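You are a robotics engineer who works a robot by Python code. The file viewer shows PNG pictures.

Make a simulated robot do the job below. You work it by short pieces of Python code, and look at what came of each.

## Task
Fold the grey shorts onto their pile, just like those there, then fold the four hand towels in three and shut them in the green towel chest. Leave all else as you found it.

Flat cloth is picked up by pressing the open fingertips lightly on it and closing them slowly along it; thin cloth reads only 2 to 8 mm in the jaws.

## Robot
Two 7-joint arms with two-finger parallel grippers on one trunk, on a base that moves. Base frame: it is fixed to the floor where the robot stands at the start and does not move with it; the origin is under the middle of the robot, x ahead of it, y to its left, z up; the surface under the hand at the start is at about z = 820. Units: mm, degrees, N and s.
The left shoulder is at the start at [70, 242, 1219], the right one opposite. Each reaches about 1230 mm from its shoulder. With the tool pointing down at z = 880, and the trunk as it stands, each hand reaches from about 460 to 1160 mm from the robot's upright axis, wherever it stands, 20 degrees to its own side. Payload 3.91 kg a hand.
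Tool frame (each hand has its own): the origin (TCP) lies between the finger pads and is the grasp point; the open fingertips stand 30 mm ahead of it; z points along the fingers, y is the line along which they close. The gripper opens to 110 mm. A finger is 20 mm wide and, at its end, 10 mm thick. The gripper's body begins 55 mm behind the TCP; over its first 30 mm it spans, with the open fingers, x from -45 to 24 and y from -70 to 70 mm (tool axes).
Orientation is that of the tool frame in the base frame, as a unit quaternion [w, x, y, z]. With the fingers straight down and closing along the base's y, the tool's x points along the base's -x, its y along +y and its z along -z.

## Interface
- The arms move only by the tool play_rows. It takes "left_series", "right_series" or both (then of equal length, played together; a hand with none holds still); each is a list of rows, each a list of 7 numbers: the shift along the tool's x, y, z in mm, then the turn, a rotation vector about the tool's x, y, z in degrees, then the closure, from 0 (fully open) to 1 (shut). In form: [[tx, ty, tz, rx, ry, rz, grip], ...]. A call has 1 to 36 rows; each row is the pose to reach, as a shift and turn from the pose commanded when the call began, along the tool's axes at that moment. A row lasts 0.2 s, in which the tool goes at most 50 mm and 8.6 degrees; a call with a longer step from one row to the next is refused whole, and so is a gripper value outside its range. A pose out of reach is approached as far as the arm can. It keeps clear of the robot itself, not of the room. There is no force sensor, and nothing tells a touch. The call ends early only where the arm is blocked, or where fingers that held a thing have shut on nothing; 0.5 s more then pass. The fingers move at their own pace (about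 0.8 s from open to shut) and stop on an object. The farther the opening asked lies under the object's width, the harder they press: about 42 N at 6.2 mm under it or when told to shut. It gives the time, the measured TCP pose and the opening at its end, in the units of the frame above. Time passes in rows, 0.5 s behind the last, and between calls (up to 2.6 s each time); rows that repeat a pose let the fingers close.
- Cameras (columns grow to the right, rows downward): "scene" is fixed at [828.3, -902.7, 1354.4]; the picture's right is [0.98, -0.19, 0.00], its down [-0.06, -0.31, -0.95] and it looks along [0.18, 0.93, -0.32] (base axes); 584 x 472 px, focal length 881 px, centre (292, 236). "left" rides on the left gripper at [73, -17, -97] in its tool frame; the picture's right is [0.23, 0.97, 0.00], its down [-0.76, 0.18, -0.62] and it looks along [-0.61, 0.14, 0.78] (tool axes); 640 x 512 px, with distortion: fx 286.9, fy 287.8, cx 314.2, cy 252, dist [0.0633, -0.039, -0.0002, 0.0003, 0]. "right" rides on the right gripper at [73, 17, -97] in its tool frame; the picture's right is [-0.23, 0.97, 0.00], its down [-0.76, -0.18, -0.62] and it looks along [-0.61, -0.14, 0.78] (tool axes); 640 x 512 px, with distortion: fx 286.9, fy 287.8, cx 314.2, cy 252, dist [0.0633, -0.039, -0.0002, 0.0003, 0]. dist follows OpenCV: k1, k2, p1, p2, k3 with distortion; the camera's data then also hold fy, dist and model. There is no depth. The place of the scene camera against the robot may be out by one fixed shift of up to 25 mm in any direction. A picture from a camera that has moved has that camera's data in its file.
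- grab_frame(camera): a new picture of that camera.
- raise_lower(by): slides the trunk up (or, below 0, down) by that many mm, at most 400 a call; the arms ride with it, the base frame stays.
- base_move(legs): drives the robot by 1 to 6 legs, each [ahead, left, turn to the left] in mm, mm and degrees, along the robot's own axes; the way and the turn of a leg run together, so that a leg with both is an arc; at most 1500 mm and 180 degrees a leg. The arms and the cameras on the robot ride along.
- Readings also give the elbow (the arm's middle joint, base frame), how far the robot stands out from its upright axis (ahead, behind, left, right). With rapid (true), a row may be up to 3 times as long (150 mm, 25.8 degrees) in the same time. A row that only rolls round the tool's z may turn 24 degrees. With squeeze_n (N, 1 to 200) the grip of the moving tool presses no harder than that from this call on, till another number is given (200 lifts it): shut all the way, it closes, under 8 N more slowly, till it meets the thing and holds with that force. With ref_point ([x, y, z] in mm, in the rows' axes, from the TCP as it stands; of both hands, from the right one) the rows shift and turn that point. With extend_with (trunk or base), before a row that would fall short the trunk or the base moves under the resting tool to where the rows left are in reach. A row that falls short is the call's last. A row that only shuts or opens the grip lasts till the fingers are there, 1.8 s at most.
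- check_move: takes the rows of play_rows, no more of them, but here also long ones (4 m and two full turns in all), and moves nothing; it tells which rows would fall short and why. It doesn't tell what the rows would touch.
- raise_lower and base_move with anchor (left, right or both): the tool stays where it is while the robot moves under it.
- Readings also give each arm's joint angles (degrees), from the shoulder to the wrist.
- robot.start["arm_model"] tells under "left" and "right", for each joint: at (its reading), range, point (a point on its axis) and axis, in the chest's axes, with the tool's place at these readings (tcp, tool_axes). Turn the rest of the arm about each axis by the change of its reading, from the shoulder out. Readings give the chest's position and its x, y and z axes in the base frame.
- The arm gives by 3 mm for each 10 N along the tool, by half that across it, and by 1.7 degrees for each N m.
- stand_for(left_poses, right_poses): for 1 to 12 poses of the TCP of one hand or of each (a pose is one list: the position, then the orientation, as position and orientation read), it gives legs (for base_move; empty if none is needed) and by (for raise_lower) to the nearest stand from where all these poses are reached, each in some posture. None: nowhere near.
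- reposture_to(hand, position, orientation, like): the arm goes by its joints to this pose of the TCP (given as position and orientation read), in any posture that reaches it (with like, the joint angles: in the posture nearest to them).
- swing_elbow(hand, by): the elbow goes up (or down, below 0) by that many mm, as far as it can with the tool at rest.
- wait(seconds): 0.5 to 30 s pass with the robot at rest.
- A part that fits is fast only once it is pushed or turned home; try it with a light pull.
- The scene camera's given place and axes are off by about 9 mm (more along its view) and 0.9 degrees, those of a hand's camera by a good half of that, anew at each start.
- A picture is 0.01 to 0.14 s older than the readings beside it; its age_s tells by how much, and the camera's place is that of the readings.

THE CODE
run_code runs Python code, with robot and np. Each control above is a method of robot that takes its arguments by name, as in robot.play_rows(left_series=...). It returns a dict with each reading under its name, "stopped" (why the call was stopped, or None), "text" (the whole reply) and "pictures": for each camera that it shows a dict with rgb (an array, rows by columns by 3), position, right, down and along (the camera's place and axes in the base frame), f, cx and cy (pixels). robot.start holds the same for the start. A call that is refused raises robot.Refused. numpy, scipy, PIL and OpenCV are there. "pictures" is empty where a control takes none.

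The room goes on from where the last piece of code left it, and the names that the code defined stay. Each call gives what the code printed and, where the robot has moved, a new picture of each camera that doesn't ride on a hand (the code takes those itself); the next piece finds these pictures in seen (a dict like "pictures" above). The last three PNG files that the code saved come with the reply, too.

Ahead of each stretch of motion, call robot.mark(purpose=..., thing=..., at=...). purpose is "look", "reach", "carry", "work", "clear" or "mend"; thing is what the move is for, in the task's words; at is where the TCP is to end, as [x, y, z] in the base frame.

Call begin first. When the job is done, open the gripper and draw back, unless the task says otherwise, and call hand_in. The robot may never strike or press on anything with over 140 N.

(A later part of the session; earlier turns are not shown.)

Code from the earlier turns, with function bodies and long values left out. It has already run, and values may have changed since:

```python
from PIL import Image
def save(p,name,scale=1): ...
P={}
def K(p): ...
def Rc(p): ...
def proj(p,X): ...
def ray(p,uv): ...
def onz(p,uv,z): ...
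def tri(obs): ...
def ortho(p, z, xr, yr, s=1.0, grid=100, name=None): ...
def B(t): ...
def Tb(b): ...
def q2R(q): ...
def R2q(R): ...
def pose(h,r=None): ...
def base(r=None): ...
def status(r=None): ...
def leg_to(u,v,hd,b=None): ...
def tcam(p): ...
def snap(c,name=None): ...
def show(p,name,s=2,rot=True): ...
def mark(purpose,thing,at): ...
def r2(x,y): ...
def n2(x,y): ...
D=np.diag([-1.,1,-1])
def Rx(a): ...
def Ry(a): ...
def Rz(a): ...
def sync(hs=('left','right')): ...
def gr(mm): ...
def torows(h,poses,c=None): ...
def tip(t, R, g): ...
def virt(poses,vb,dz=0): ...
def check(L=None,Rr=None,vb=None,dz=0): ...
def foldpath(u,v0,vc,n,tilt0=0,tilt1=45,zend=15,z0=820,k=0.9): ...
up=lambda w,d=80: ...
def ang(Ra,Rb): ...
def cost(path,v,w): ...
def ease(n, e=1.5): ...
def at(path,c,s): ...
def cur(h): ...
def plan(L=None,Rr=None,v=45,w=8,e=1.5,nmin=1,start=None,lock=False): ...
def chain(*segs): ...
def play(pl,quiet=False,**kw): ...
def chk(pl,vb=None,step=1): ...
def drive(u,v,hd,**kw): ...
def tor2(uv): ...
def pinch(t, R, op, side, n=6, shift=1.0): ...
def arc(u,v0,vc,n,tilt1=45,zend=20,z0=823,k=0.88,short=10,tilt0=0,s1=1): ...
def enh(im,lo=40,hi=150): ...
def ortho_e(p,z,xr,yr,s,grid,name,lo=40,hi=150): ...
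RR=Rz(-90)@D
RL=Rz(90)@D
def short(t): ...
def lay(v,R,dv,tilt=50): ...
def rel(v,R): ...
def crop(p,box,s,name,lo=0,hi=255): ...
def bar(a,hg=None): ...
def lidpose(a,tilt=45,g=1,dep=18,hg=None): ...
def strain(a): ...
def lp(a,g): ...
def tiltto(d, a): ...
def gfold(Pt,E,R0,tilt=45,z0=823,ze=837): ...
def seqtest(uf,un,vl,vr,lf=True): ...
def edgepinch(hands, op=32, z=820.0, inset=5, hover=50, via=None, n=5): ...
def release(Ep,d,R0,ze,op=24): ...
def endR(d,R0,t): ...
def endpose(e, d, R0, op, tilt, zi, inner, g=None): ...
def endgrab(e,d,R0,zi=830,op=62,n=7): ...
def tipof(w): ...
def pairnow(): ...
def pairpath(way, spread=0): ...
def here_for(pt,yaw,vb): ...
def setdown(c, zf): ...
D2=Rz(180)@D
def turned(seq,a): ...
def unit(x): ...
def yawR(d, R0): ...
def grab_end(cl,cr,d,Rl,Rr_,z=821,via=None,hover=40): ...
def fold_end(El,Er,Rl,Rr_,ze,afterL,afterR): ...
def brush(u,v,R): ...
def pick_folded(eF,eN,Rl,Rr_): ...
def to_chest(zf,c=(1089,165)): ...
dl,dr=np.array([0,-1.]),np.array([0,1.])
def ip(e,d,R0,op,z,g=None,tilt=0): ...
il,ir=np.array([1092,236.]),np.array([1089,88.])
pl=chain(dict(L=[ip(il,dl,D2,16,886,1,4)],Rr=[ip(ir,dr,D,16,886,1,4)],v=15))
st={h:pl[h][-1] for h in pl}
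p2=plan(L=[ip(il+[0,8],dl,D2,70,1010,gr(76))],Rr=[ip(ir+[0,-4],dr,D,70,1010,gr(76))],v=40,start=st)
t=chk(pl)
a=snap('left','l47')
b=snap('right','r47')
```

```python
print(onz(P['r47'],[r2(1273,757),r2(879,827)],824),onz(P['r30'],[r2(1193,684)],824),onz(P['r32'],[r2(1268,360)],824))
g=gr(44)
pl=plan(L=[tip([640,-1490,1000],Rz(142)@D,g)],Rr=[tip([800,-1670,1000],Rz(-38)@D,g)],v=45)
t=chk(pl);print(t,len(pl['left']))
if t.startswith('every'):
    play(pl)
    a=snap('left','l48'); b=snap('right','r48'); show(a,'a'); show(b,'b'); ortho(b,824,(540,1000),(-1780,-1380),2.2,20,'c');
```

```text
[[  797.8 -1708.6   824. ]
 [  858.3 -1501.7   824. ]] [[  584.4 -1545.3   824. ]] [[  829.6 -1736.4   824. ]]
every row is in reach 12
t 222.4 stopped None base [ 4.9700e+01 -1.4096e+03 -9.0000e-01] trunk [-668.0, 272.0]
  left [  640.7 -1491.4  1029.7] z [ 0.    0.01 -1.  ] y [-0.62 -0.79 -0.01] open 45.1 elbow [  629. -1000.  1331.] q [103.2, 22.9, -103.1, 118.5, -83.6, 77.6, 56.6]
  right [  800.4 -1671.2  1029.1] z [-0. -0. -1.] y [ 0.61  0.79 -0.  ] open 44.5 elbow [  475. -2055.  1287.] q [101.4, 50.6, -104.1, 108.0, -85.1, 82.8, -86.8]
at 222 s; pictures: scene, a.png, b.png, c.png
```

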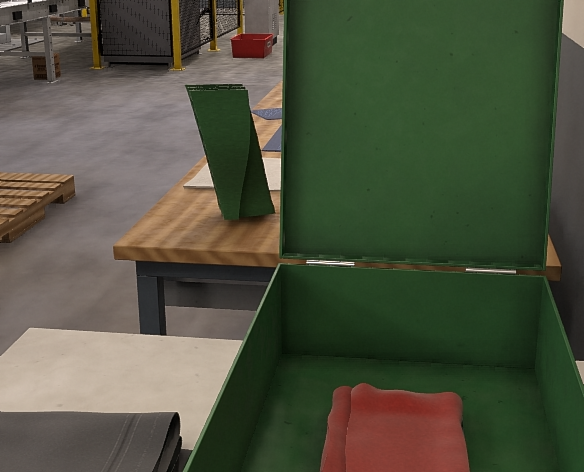

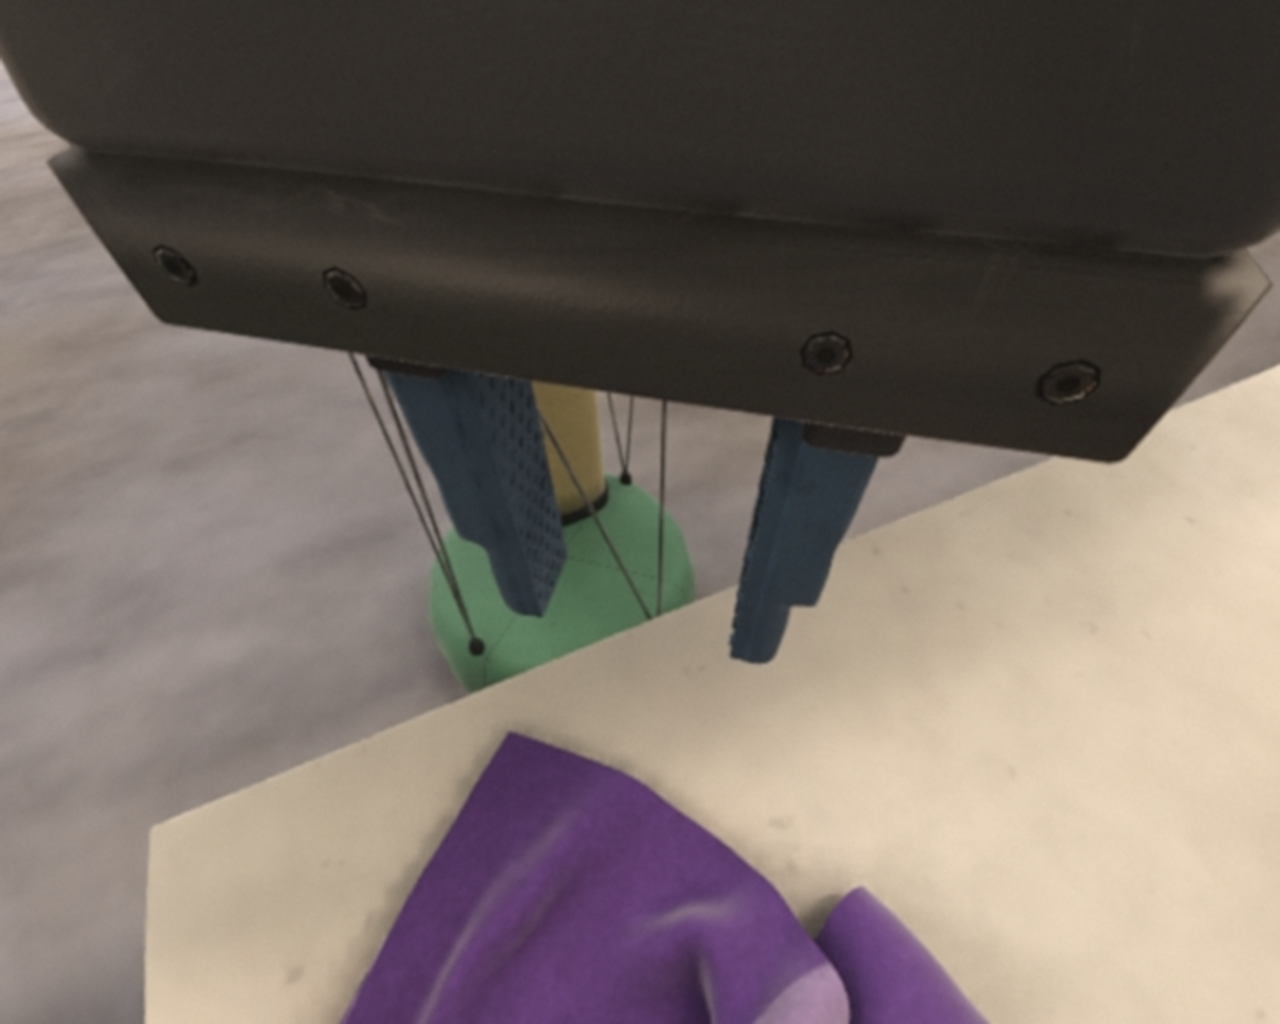

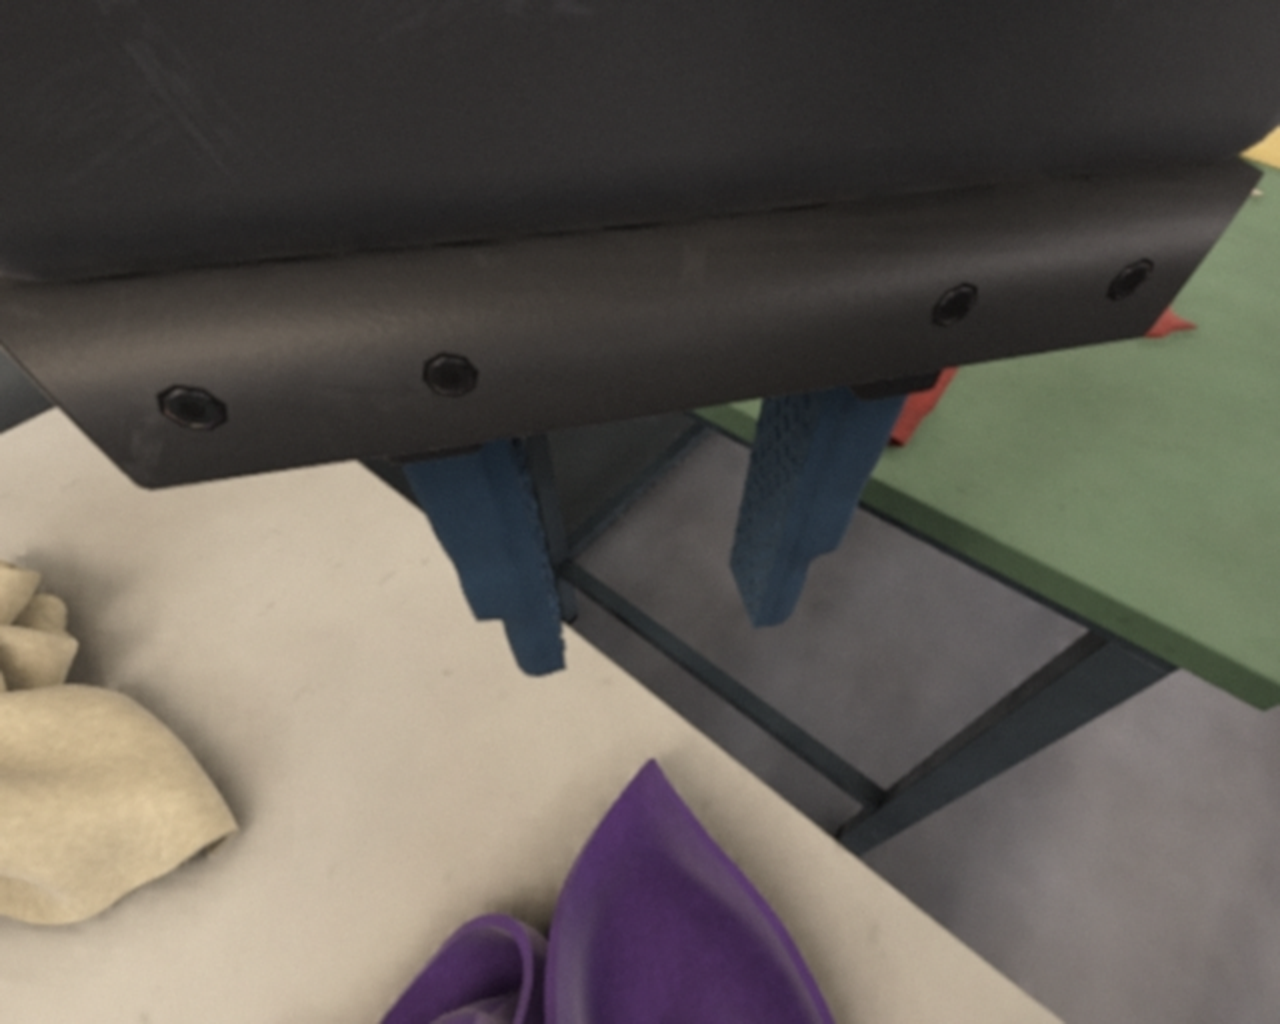

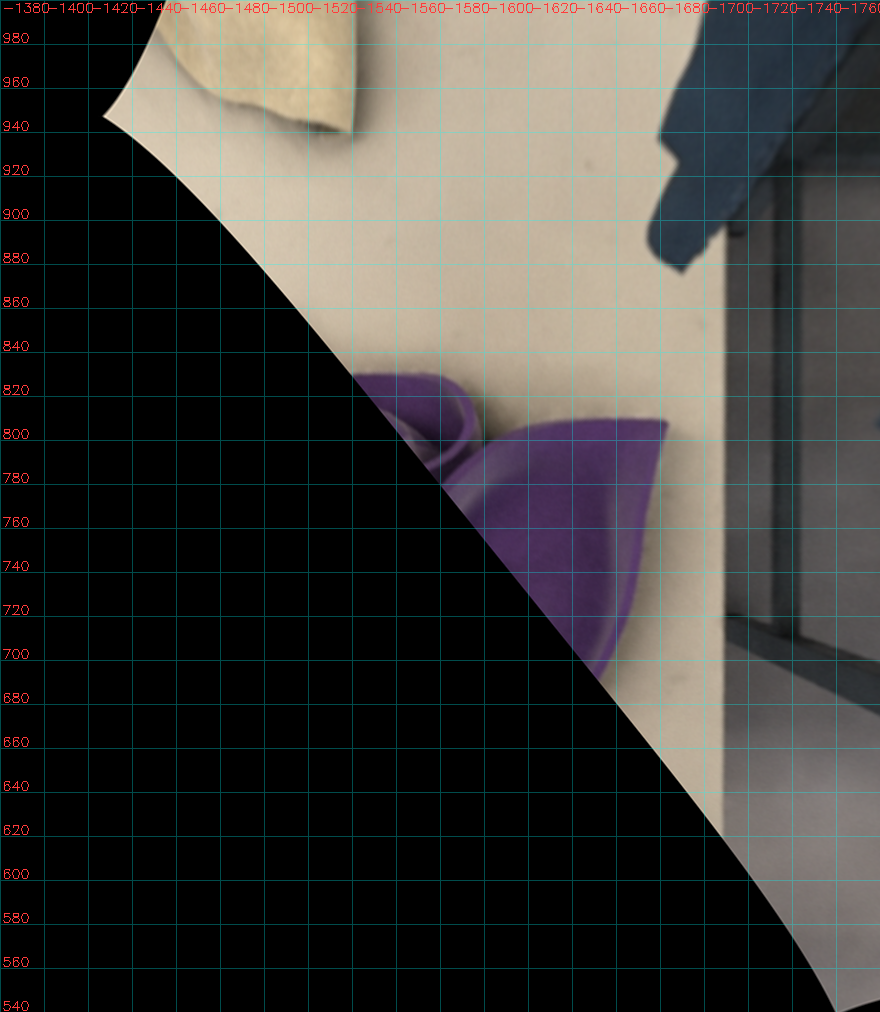

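```python
print('B',tri([(P['r47'],r2(1273,757)),(P['r48'],r2(653,760)),(P['r32'],r2(1268,360))]))
print('A',tri([(P['l48'],r2(510,732)),(P['r30'],r2(1193,684))]), onz(P['l48'],[r2(510,732),r2(420,880),r2(345,1020),r2(630,775)],824))
for z in (824,835,845): print(z,onz(P['r48'],[r2(653,760),r2(700,830),r2(770,905),r2(830,1020)],z)[:,:2].tolist(),onz(P['r30'],[r2(1150,340),r2(1200,415),r2(1220,490)],z)[:,:2].tolist())
ortho(P['l48'],824,(540,800),(-1700,-1400),3,20,'a');
```

```text
B (array([  802.2, -1676.8,   853.6]), [array([-0.1, -0.7]), array([-0.7,  0.3]), array([0.5, 0.3])])
A (array([  585.7, -1545.9,   822.3]), [array([1. , 0.8]), array([1.8, 0.7])]) [[  587.6 -1545.    824. ]
 [  632.9 -1598.6   824. ]
 [  668.  -1634.5   824. ]
 [  632.9 -1497.1   824. ]]
824 [[807.6, -1682.9], [771.2, -1672.7], [730.9, -1668.7], [692.9, -1651.4]] [[822.0, -1728.5], [742.0, -1698.2], [683.0, -1656.8]]
835 [[805.7, -1680.4], [770.6, -1670.6], [731.8, -1666.7], [695.1, -1650.1]] [[809.9, -1709.5], [733.3, -1680.5], [676.7, -1640.8]]
845 [[804.0, -1678.1], [770.1, -1668.6], [732.5, -1664.9], [697.1, -1648.8]] [[799.0, -1692.2], [725.3, -1664.3], [671.0, -1626.2]]
at 222 s; pictures: a.png
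```

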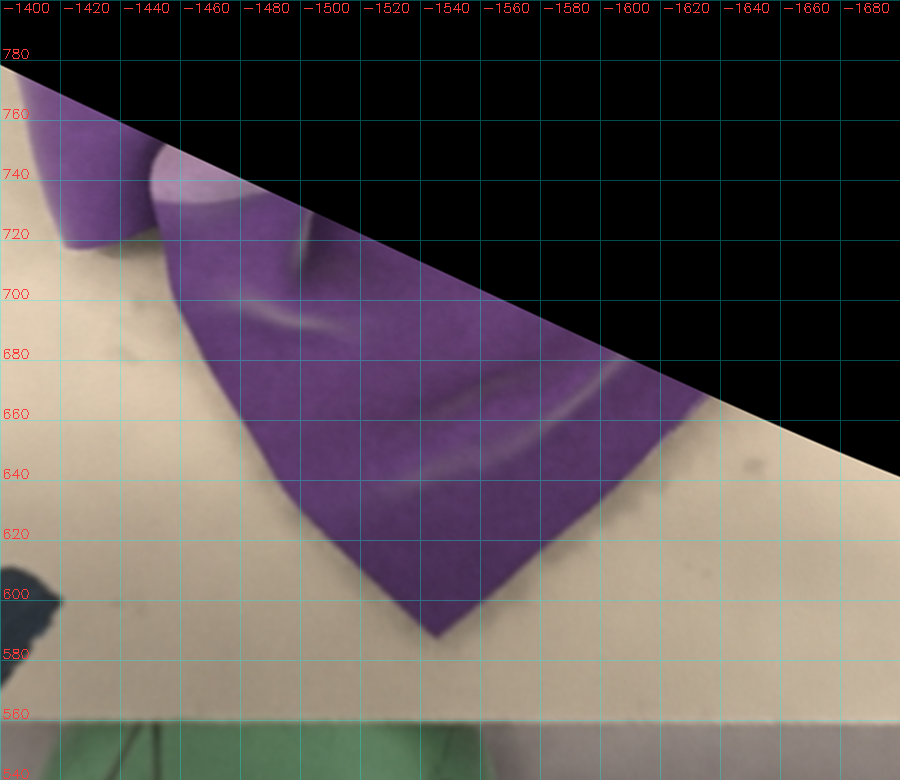

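```python
sA=unit([.645,-.764]); dA=unit([.75,.66]); dB=unit([.12,.99])
Rl=yawR(dA,Rz(142)@D); Rr_=yawR(dB,D)
pl,E=edgepinch({'left':(np.array([586,-1545.])+19*sA,dA,Rl)},op=44,z=821,inset=4,hover=70,n=6)
n=len(pl['left'])-7
mB=np.array([783,-1643.])-dB*28; g=gr(56)
p2=chain(dict(Rr=[tip([*mB,891],Rr_,g)],v=40),dict(Rr=[tip([*mB,833],Rr_,g)],v=20,e=0),dict(Rr=[tip([*mB,823],Rr_,g)],v=5.1,e=0))['right']
while len(p2)<n: p2.append(p2[-1])
while len(pl['left'])-7<len(p2): pl['left'].insert(n,pl['left'][n-1])
pl['right']=p2+pinch([*mB,823],Rr_,56,1,n=6)
t=chk(pl);print(t,len(pl['left']),len(pl['right']),n)
if t.startswith('every'):
    play(pl)
    a=snap('left','l49'); b=snap('right','r49'); show(a,'a'); show(b,'b')
```

```text
every row is in reach 18 18 10
t 226.4 stopped None base [ 4.9700e+01 -1.4095e+03 -9.0000e-01] trunk [-668.0, 272.0]
  left [  631.8 -1532.    853.8] z [-0. -0. -1.] y [-0.75 -0.66  0.  ] open 6.4 elbow [  656. -1061.  1224.] q [91.6, 16.1, -111.5, 112.7, -97.5, 69.9, 50.3]
  right [  782.4 -1647.7   853.4] z [ 0.  0. -1.] y [0.12 0.99 0.  ] open 2.8 elbow [  501. -2035.  1209.] q [89.7, 47.5, -108.7, 107.2, -96.7, 71.7, -113.3]
at 226 s; pictures: scene, a.png, b.png
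```

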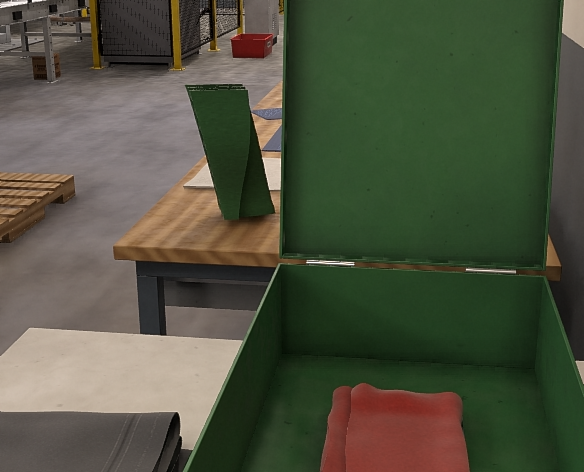

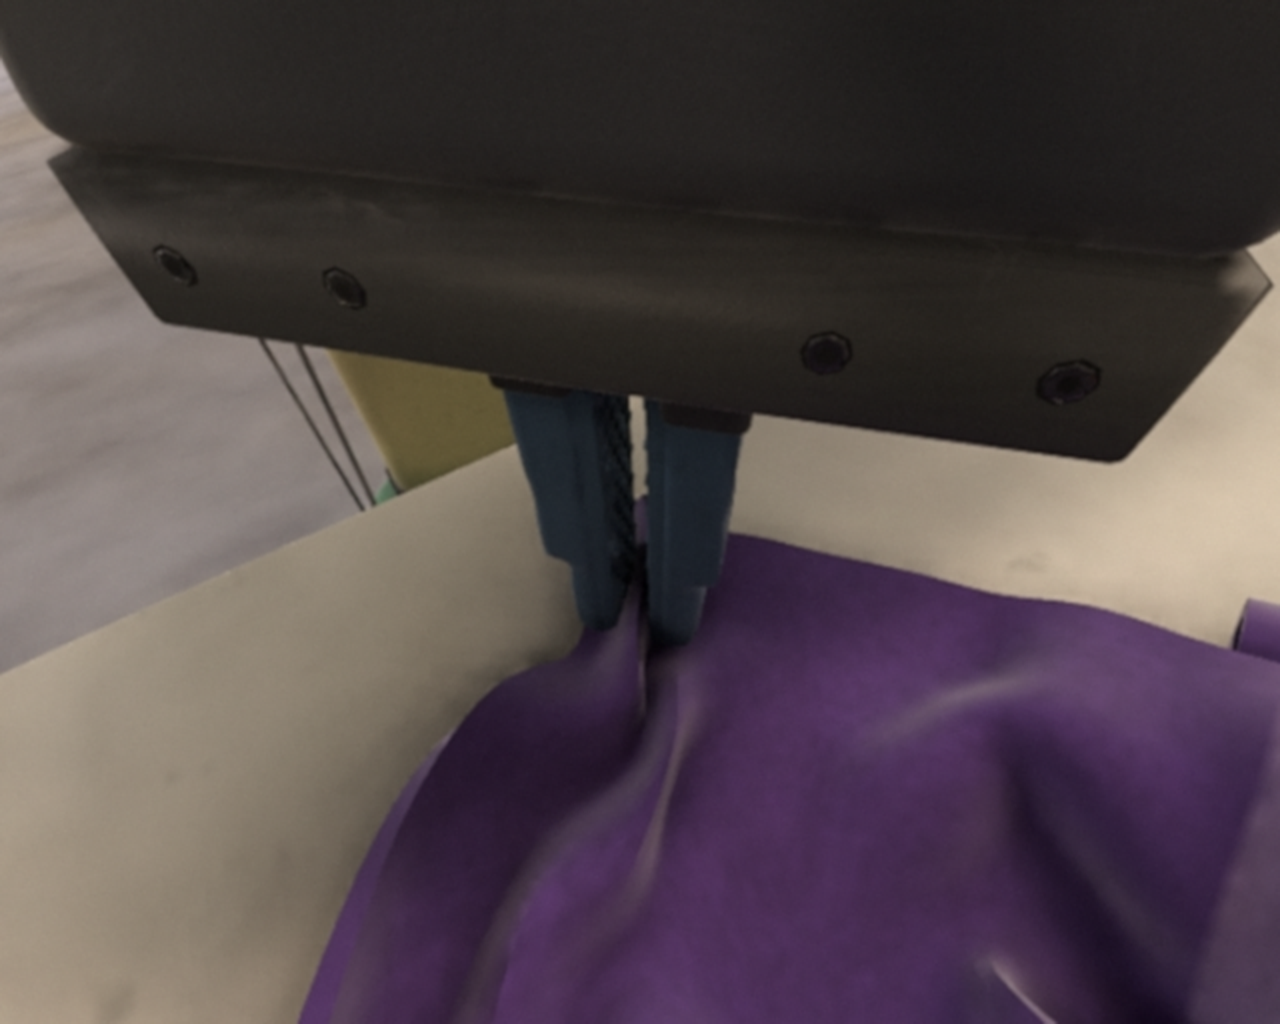

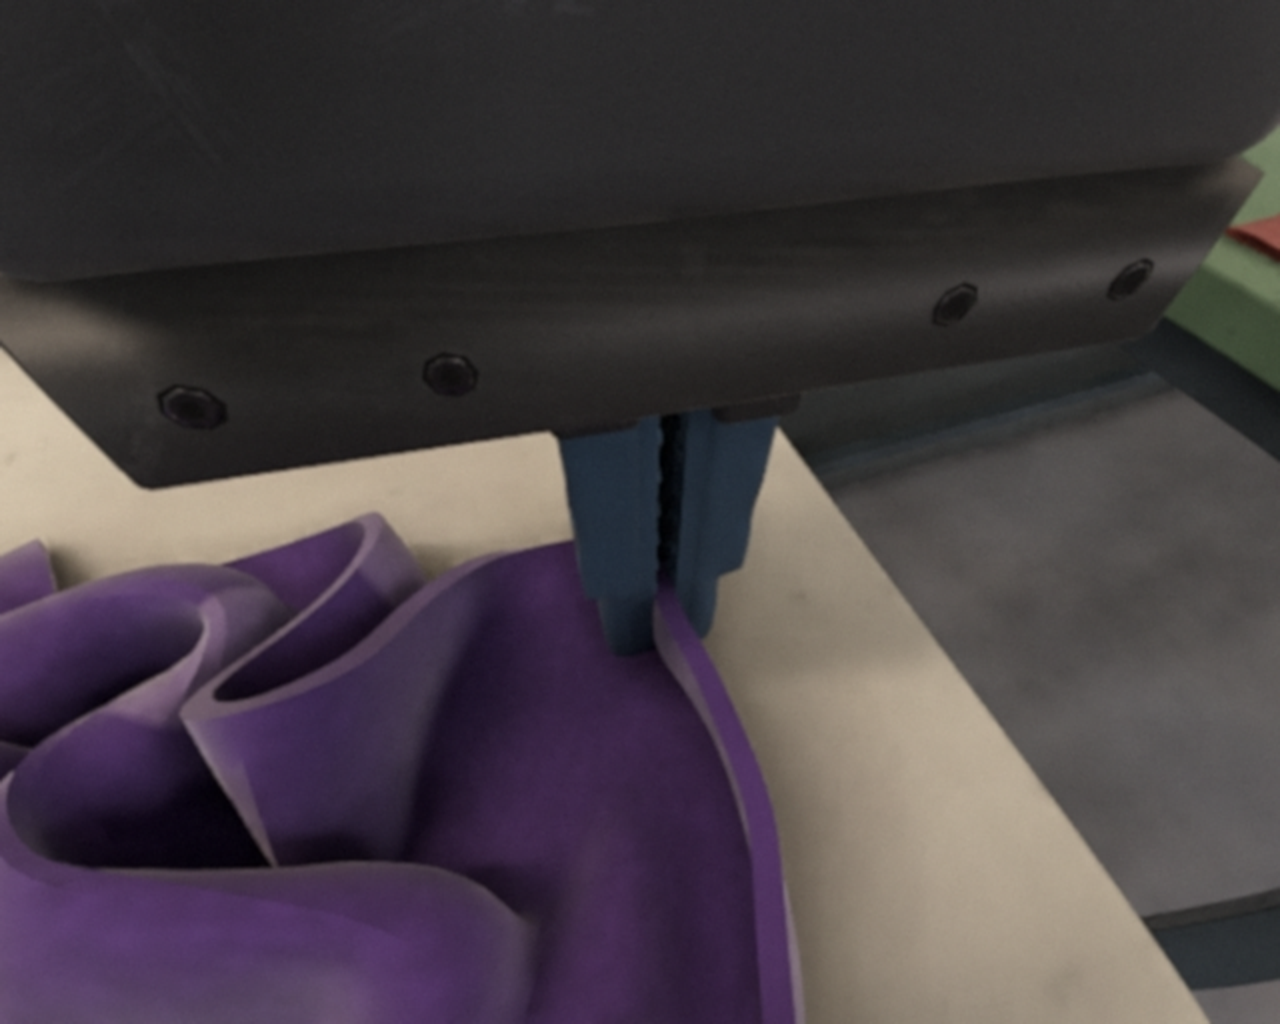

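```python
def depth_px(h,key,zs=(30,20,10,0,-10),x=10):
    p,R=pose(h); return tor2(proj(P[key],[p+R@[x,0,z] for z in zs])).tolist()
print(depth_px('right','r49'))
def hang(c,yaw,sep,dz,g=1):
    # c: middle between the fingertips; yaw: direction from the right to the left hand; dz: right hand higher by
    a=np.array([np.cos(np.radians(yaw)),np.sin(np.radians(yaw)),0]); c=np.array(c,float)
    return tip(c+a*sep/2-[0,0,dz/2],Rz(yaw)@D,g), tip(c-a*sep/2+[0,0,dz/2],Rz(yaw-180)@D,g)
W=[hang([712,-1585,900],140,205,8),hang([720,-1570,1050],128,225,20),hang([740,-1470,1200],110,230,24),hang([820,-1290,1265],96,232,24),hang([900,-1200,1270],90,232,24)]
pl=plan(L=[w[0] for w in W],Rr=[w[1] for w in W],v=32,lock=True)
t=chk(pl);print(t,len(pl['left']))
if t.startswith('every'):
    mark('work','hand towels',pl['left'][-1][0]); play(pl)
    a=snap('left','l50'); b=snap('right','r50'); show(a,'a'); show(b,'b')
```

```text
[[658.0, 643.0], [659.0, 623.0], [659.0, 601.0], [660.0, 576.0], [660.0, 547.0]]
every row is in reach 28
t 232.5 stopped None base [ 4.9700e+01 -1.4095e+03 -9.0000e-01] trunk [-668.0, 272.0]
  left [  898.6 -1086.2  1289.4] z [ 0.   -0.01 -1.  ] y [-1.  0. -0.] open 5.9 elbow [ 494. -798. 1365.] q [111.8, 47.9, -93.4, 86.8, -76.1, 102.9, -49.3]
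  right [  898.  -1314.1  1312.9] z [ 0.    0.01 -1.  ] y [1. 0. 0.] open 2.8 elbow [  605. -1731.  1444.] q [114.8, 11.3, -96.2, 72.5, -66.8, 95.3, -30.0]
at 234 s; pictures: scene, a.png, b.png
```

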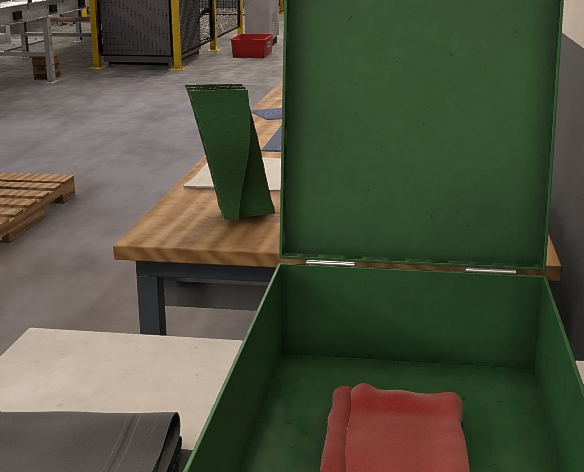

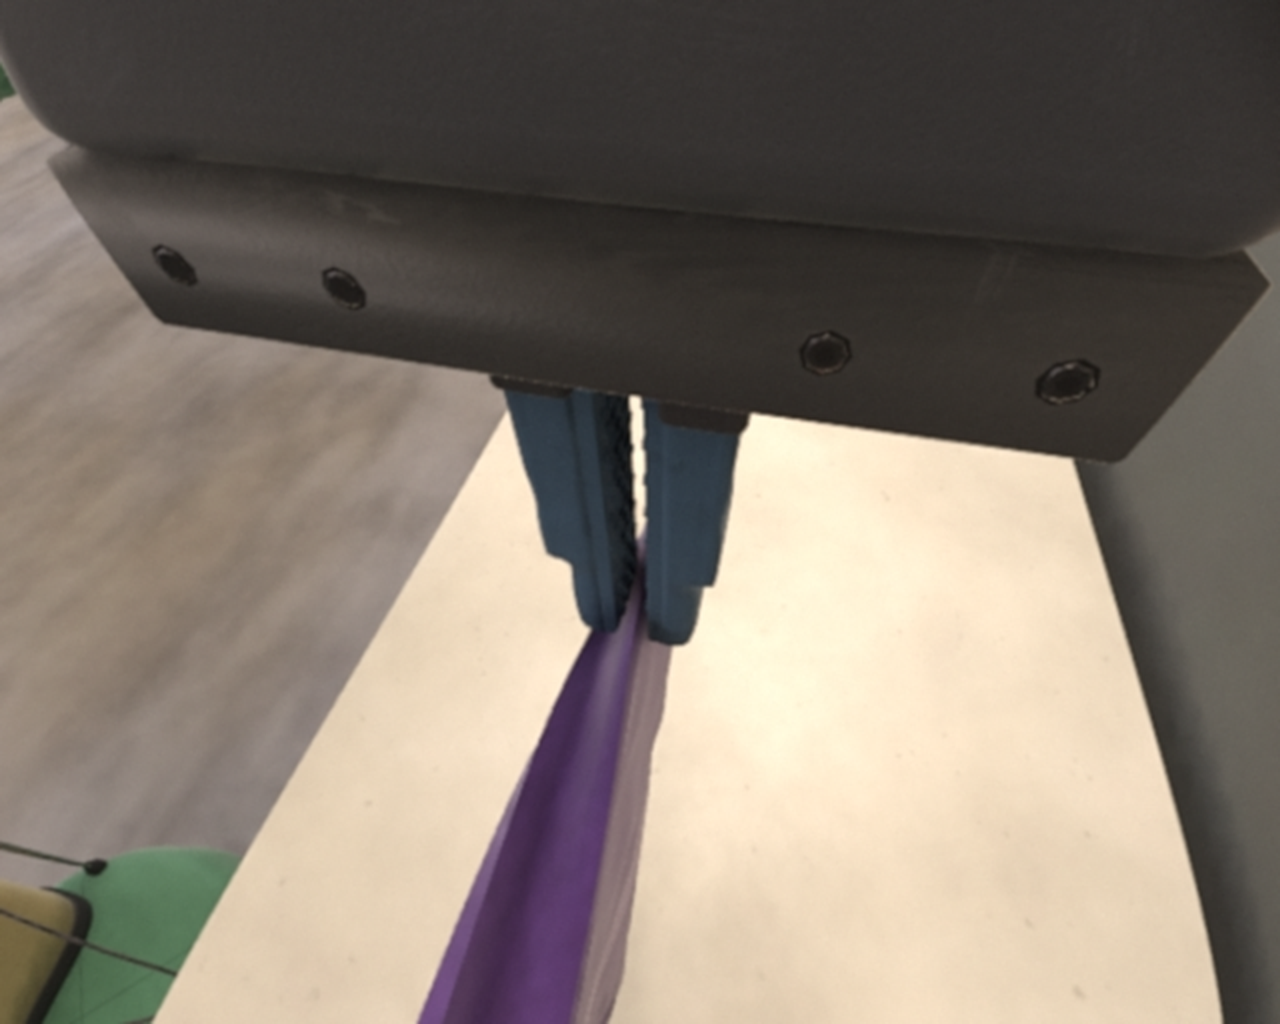

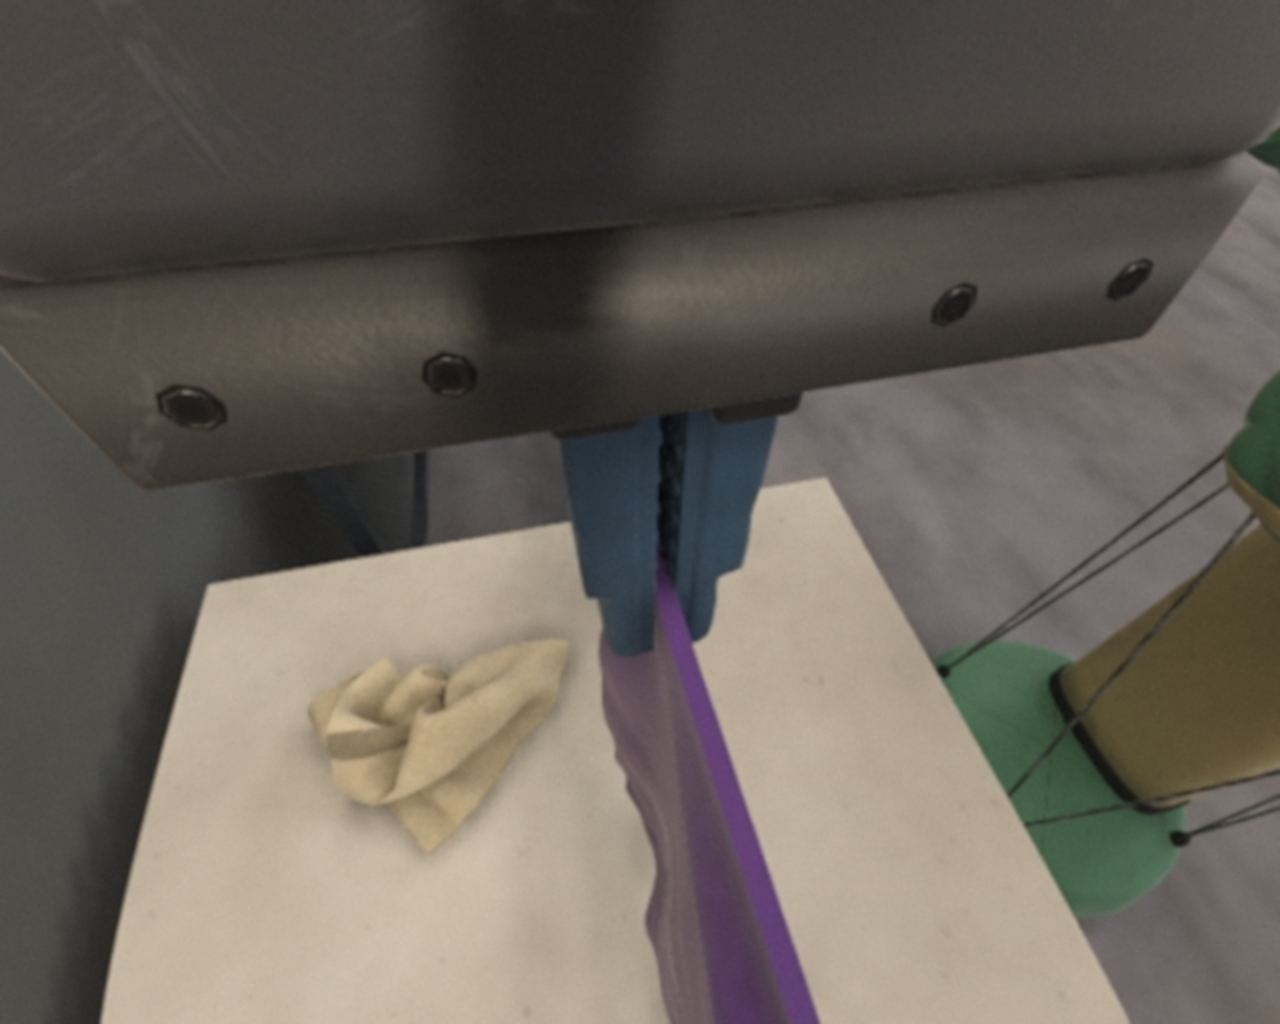

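```python
def drape(vc,sep,extra,ufar=1100):
    w=[(ufar+5,1222,0),(ufar-5,1196,0),(ufar-50,1158,0),(ufar-270,930,.2),(ufar-320,897,.6),(ufar-370,890,.8)]
    L=[tip([u,vc+sep/2,z],RL,1) for u,z,k in w]; Rr=[tip([u-extra*k*.8,vc-sep/2,z+extra*(1-k*.45)],RR,1) for u,z,k in w]
    return chain(dict(L=L[:1],Rr=Rr[:1],v=30),dict(L=L[1:],Rr=Rr[1:],v=28,lock=True))
pl=drape(-1195,225,22)
t=chk(pl);print(t,len(pl['left']))
if t.startswith('every'):
    play(pl)
    a=snap('left','l51'); b=snap('right','r51'); show(a,'a'); show(b,'b')
```

```text
right hand would fall short: row 8, 9, 10, 11 (row 8: the arm is stretched; short by 26.0 mm and 0.0 degrees; another posture of the arm reaches the last pose; with extend_with the robot looks for a place from which the rows are in reach) 30
at 236 s; pictures: scene
```

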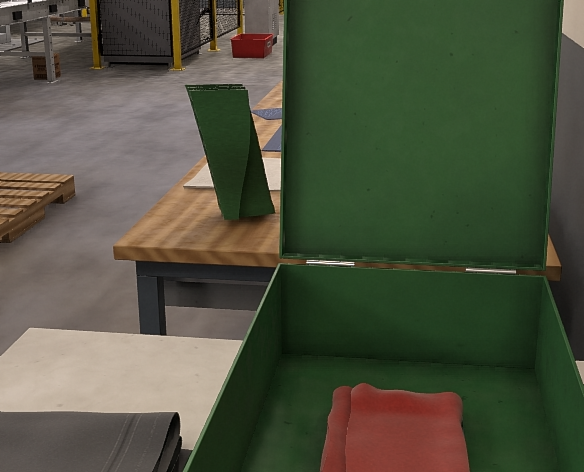

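```python
pl=drape(-1195,225,22,ufar=1040)
t=chk(pl);print(t,len(pl['left']))
if t.startswith('every'):
    play(pl)
    a=snap('left','l51'); b=snap('right','r51'); show(a,'a'); show(b,'b')
    i1=ortho(a,824,(600,1100),(-1400,-1000),2,20); i2=ortho(b,824,(600,1100),(-1400,-1000),2,20); Image.fromarray(np.hstack([i1,i2])).save('c.png')
```

```text
every row is in reach 28
t 242.3 stopped None base [ 4.9700e+01 -1.4095e+03 -9.0000e-01] trunk [-668.0, 272.0]
  left [  670.  -1082.6   919.7] z [-0. -0. -1.] y [-1.  0.  0.] open 5.9 elbow [ 375. -687. 1218.] q [91.2, 67.4, -104.3, 124.5, -97.6, 78.7, -31.4]
  right [  656.3 -1307.3   934.7] z [ 0.    0.01 -1.  ] y [1. 0. 0.] open 2.8 elbow [  637. -1784.  1299.] q [99.8, 16.6, -110.5, 113.1, -88.7, 69.7, 3.7]
at 242 s; pictures: scene, a.png, b.png, c.png
```

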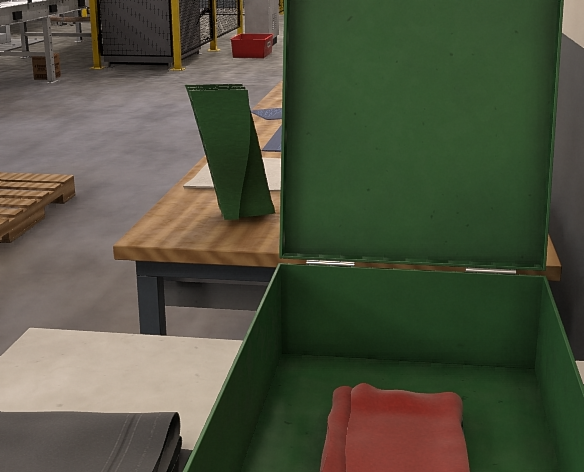

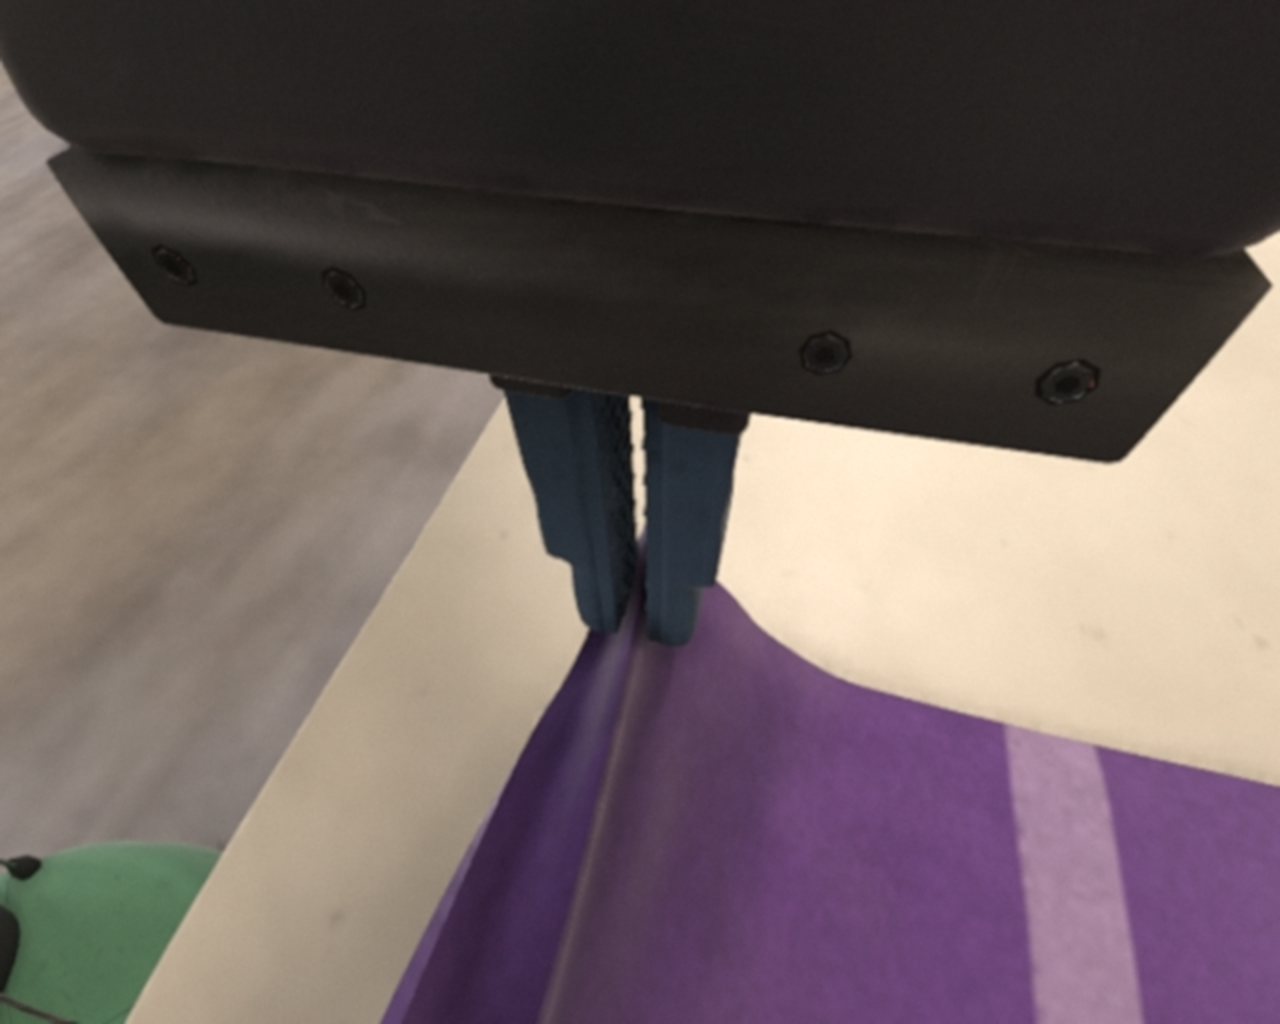

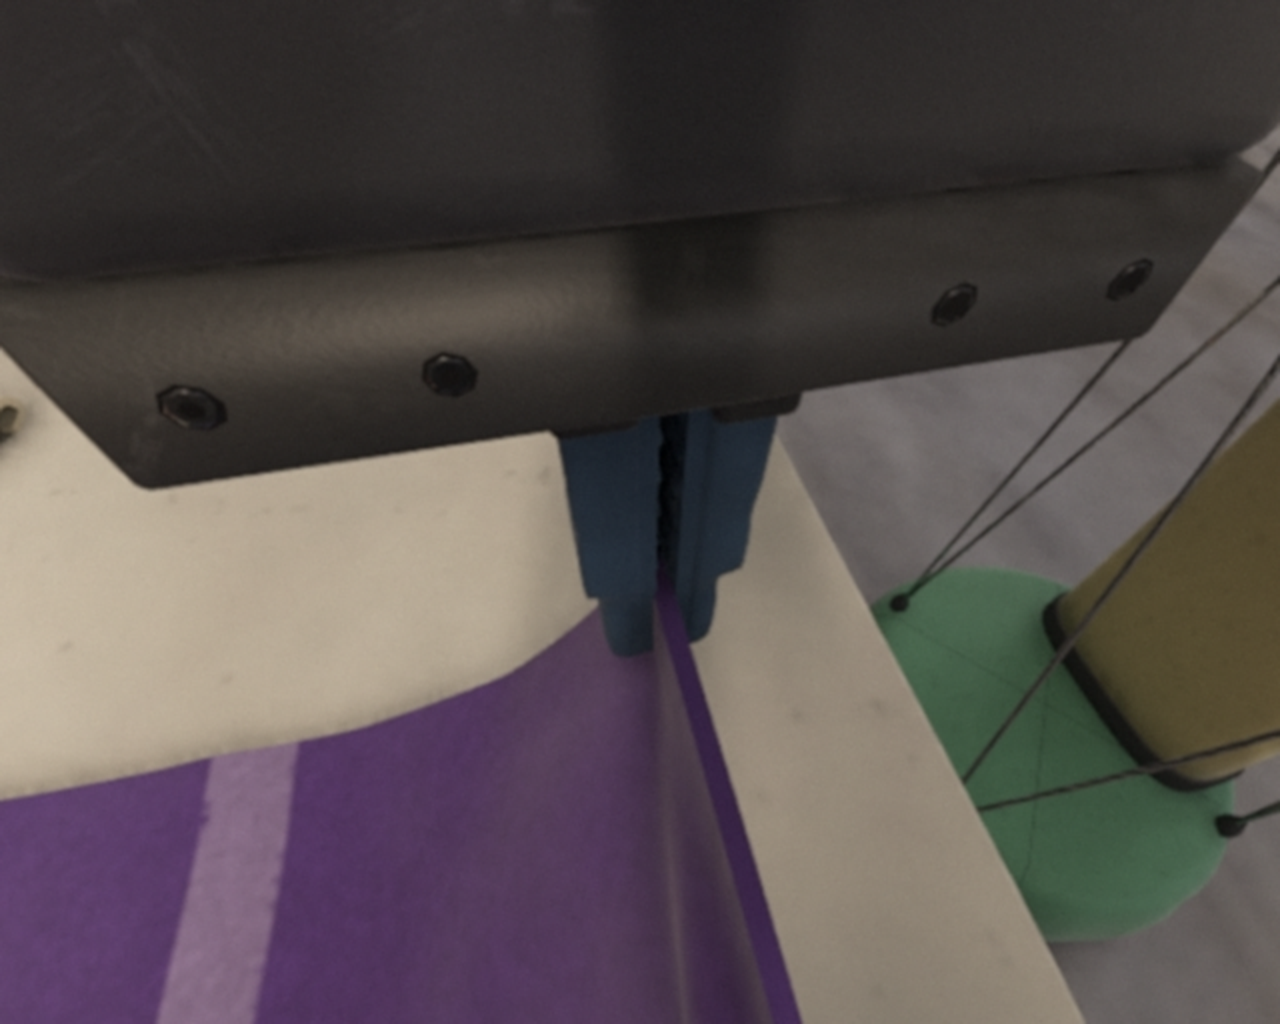

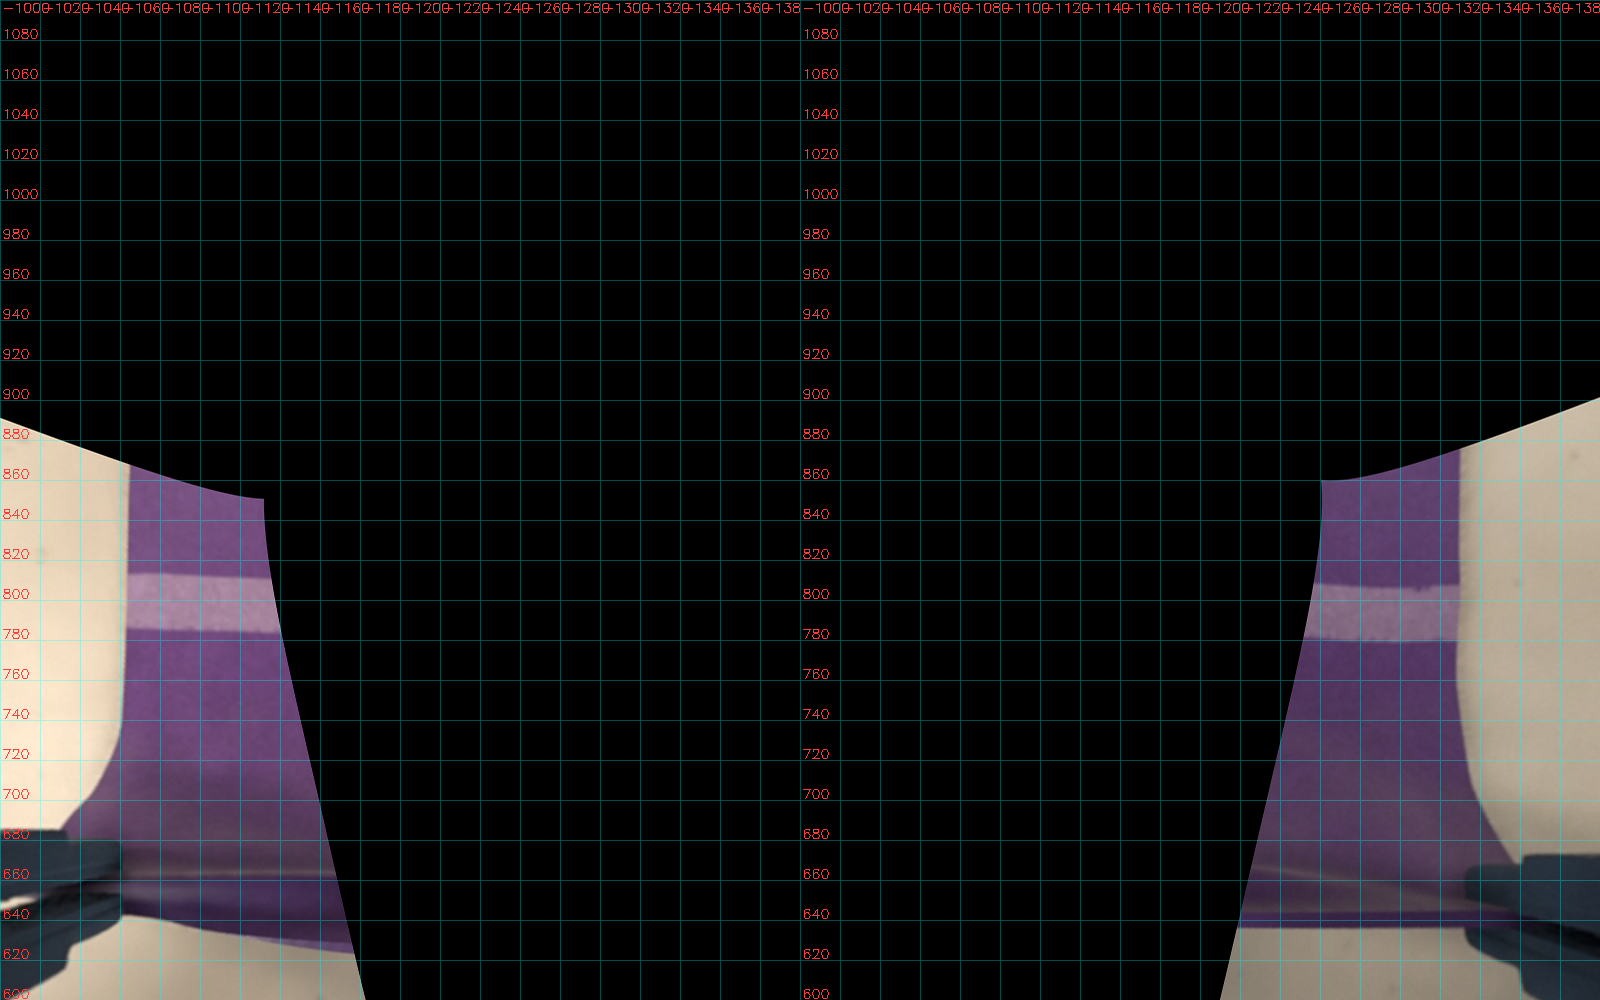

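```python
El,Er=np.array([837,-1083.]),np.array([849,-1308.]); d=(1,0)
FL=gfold([642,-1083],El,RL,ze=839)[1:]; FR=gfold([618,-1308],Er,RR,ze=839)[1:]
rl,rr=release(El,d,RL,839),release(Er,d,RR,839); g=gr(44)
pl=chain(dict(L=FL,Rr=FR,v=22,lock=True),dict(L=rl[0],Rr=rr[0],nmin=3,e=0),
   dict(L=rl[1]+[tip([950,-1085,950],tiltto(d,12)@RL,g),tip([975,-1100,970],RL,g)],Rr=rr[1]+[tip([950,-1305,950],tiltto(d,12)@RR,g),tip([975,-1295,970],RR,g)],v=35,lock=True))
t=chk(pl);print(t,len(pl['left']))
if t.startswith('every'):
    mark('work','hand towels',FL[-1][0]); play(pl)
    a=snap('left','l52'); b=snap('right','r52'); show(a,'a'); show(b,'b')
    i1=ortho(a,825,(680,1100),(-1400,-1000),2,20); i2=ortho(b,825,(680,1100),(-1400,-1000),2,20); Image.fromarray(np.maximum(i1,i2)).save('c.png')
```

```text
every row is in reach 24
t 247.5 stopped None base [ 4.9700e+01 -1.4095e+03 -9.0000e-01] trunk [-668.0, 272.0]
  left [  975.4 -1097.9   998.6] z [-0.01 -0.01 -1.  ] y [-1.   -0.    0.01] open 43.8 elbow [ 546. -831. 1272.] q [98.2, 43.3, -105.5, 80.8, -82.4, 80.9, -52.6]
  right [  975.4 -1294.9  1000.2] z [-0.    0.01 -1.  ] y [ 1.  0. -0.] open 44.2 elbow [  653. -1685.  1293.] q [98.8, 6.1, -108.0, 65.5, -74.8, 77.3, -34.7]
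at 247 s; pictures: scene, a.png, b.png, c.png
```

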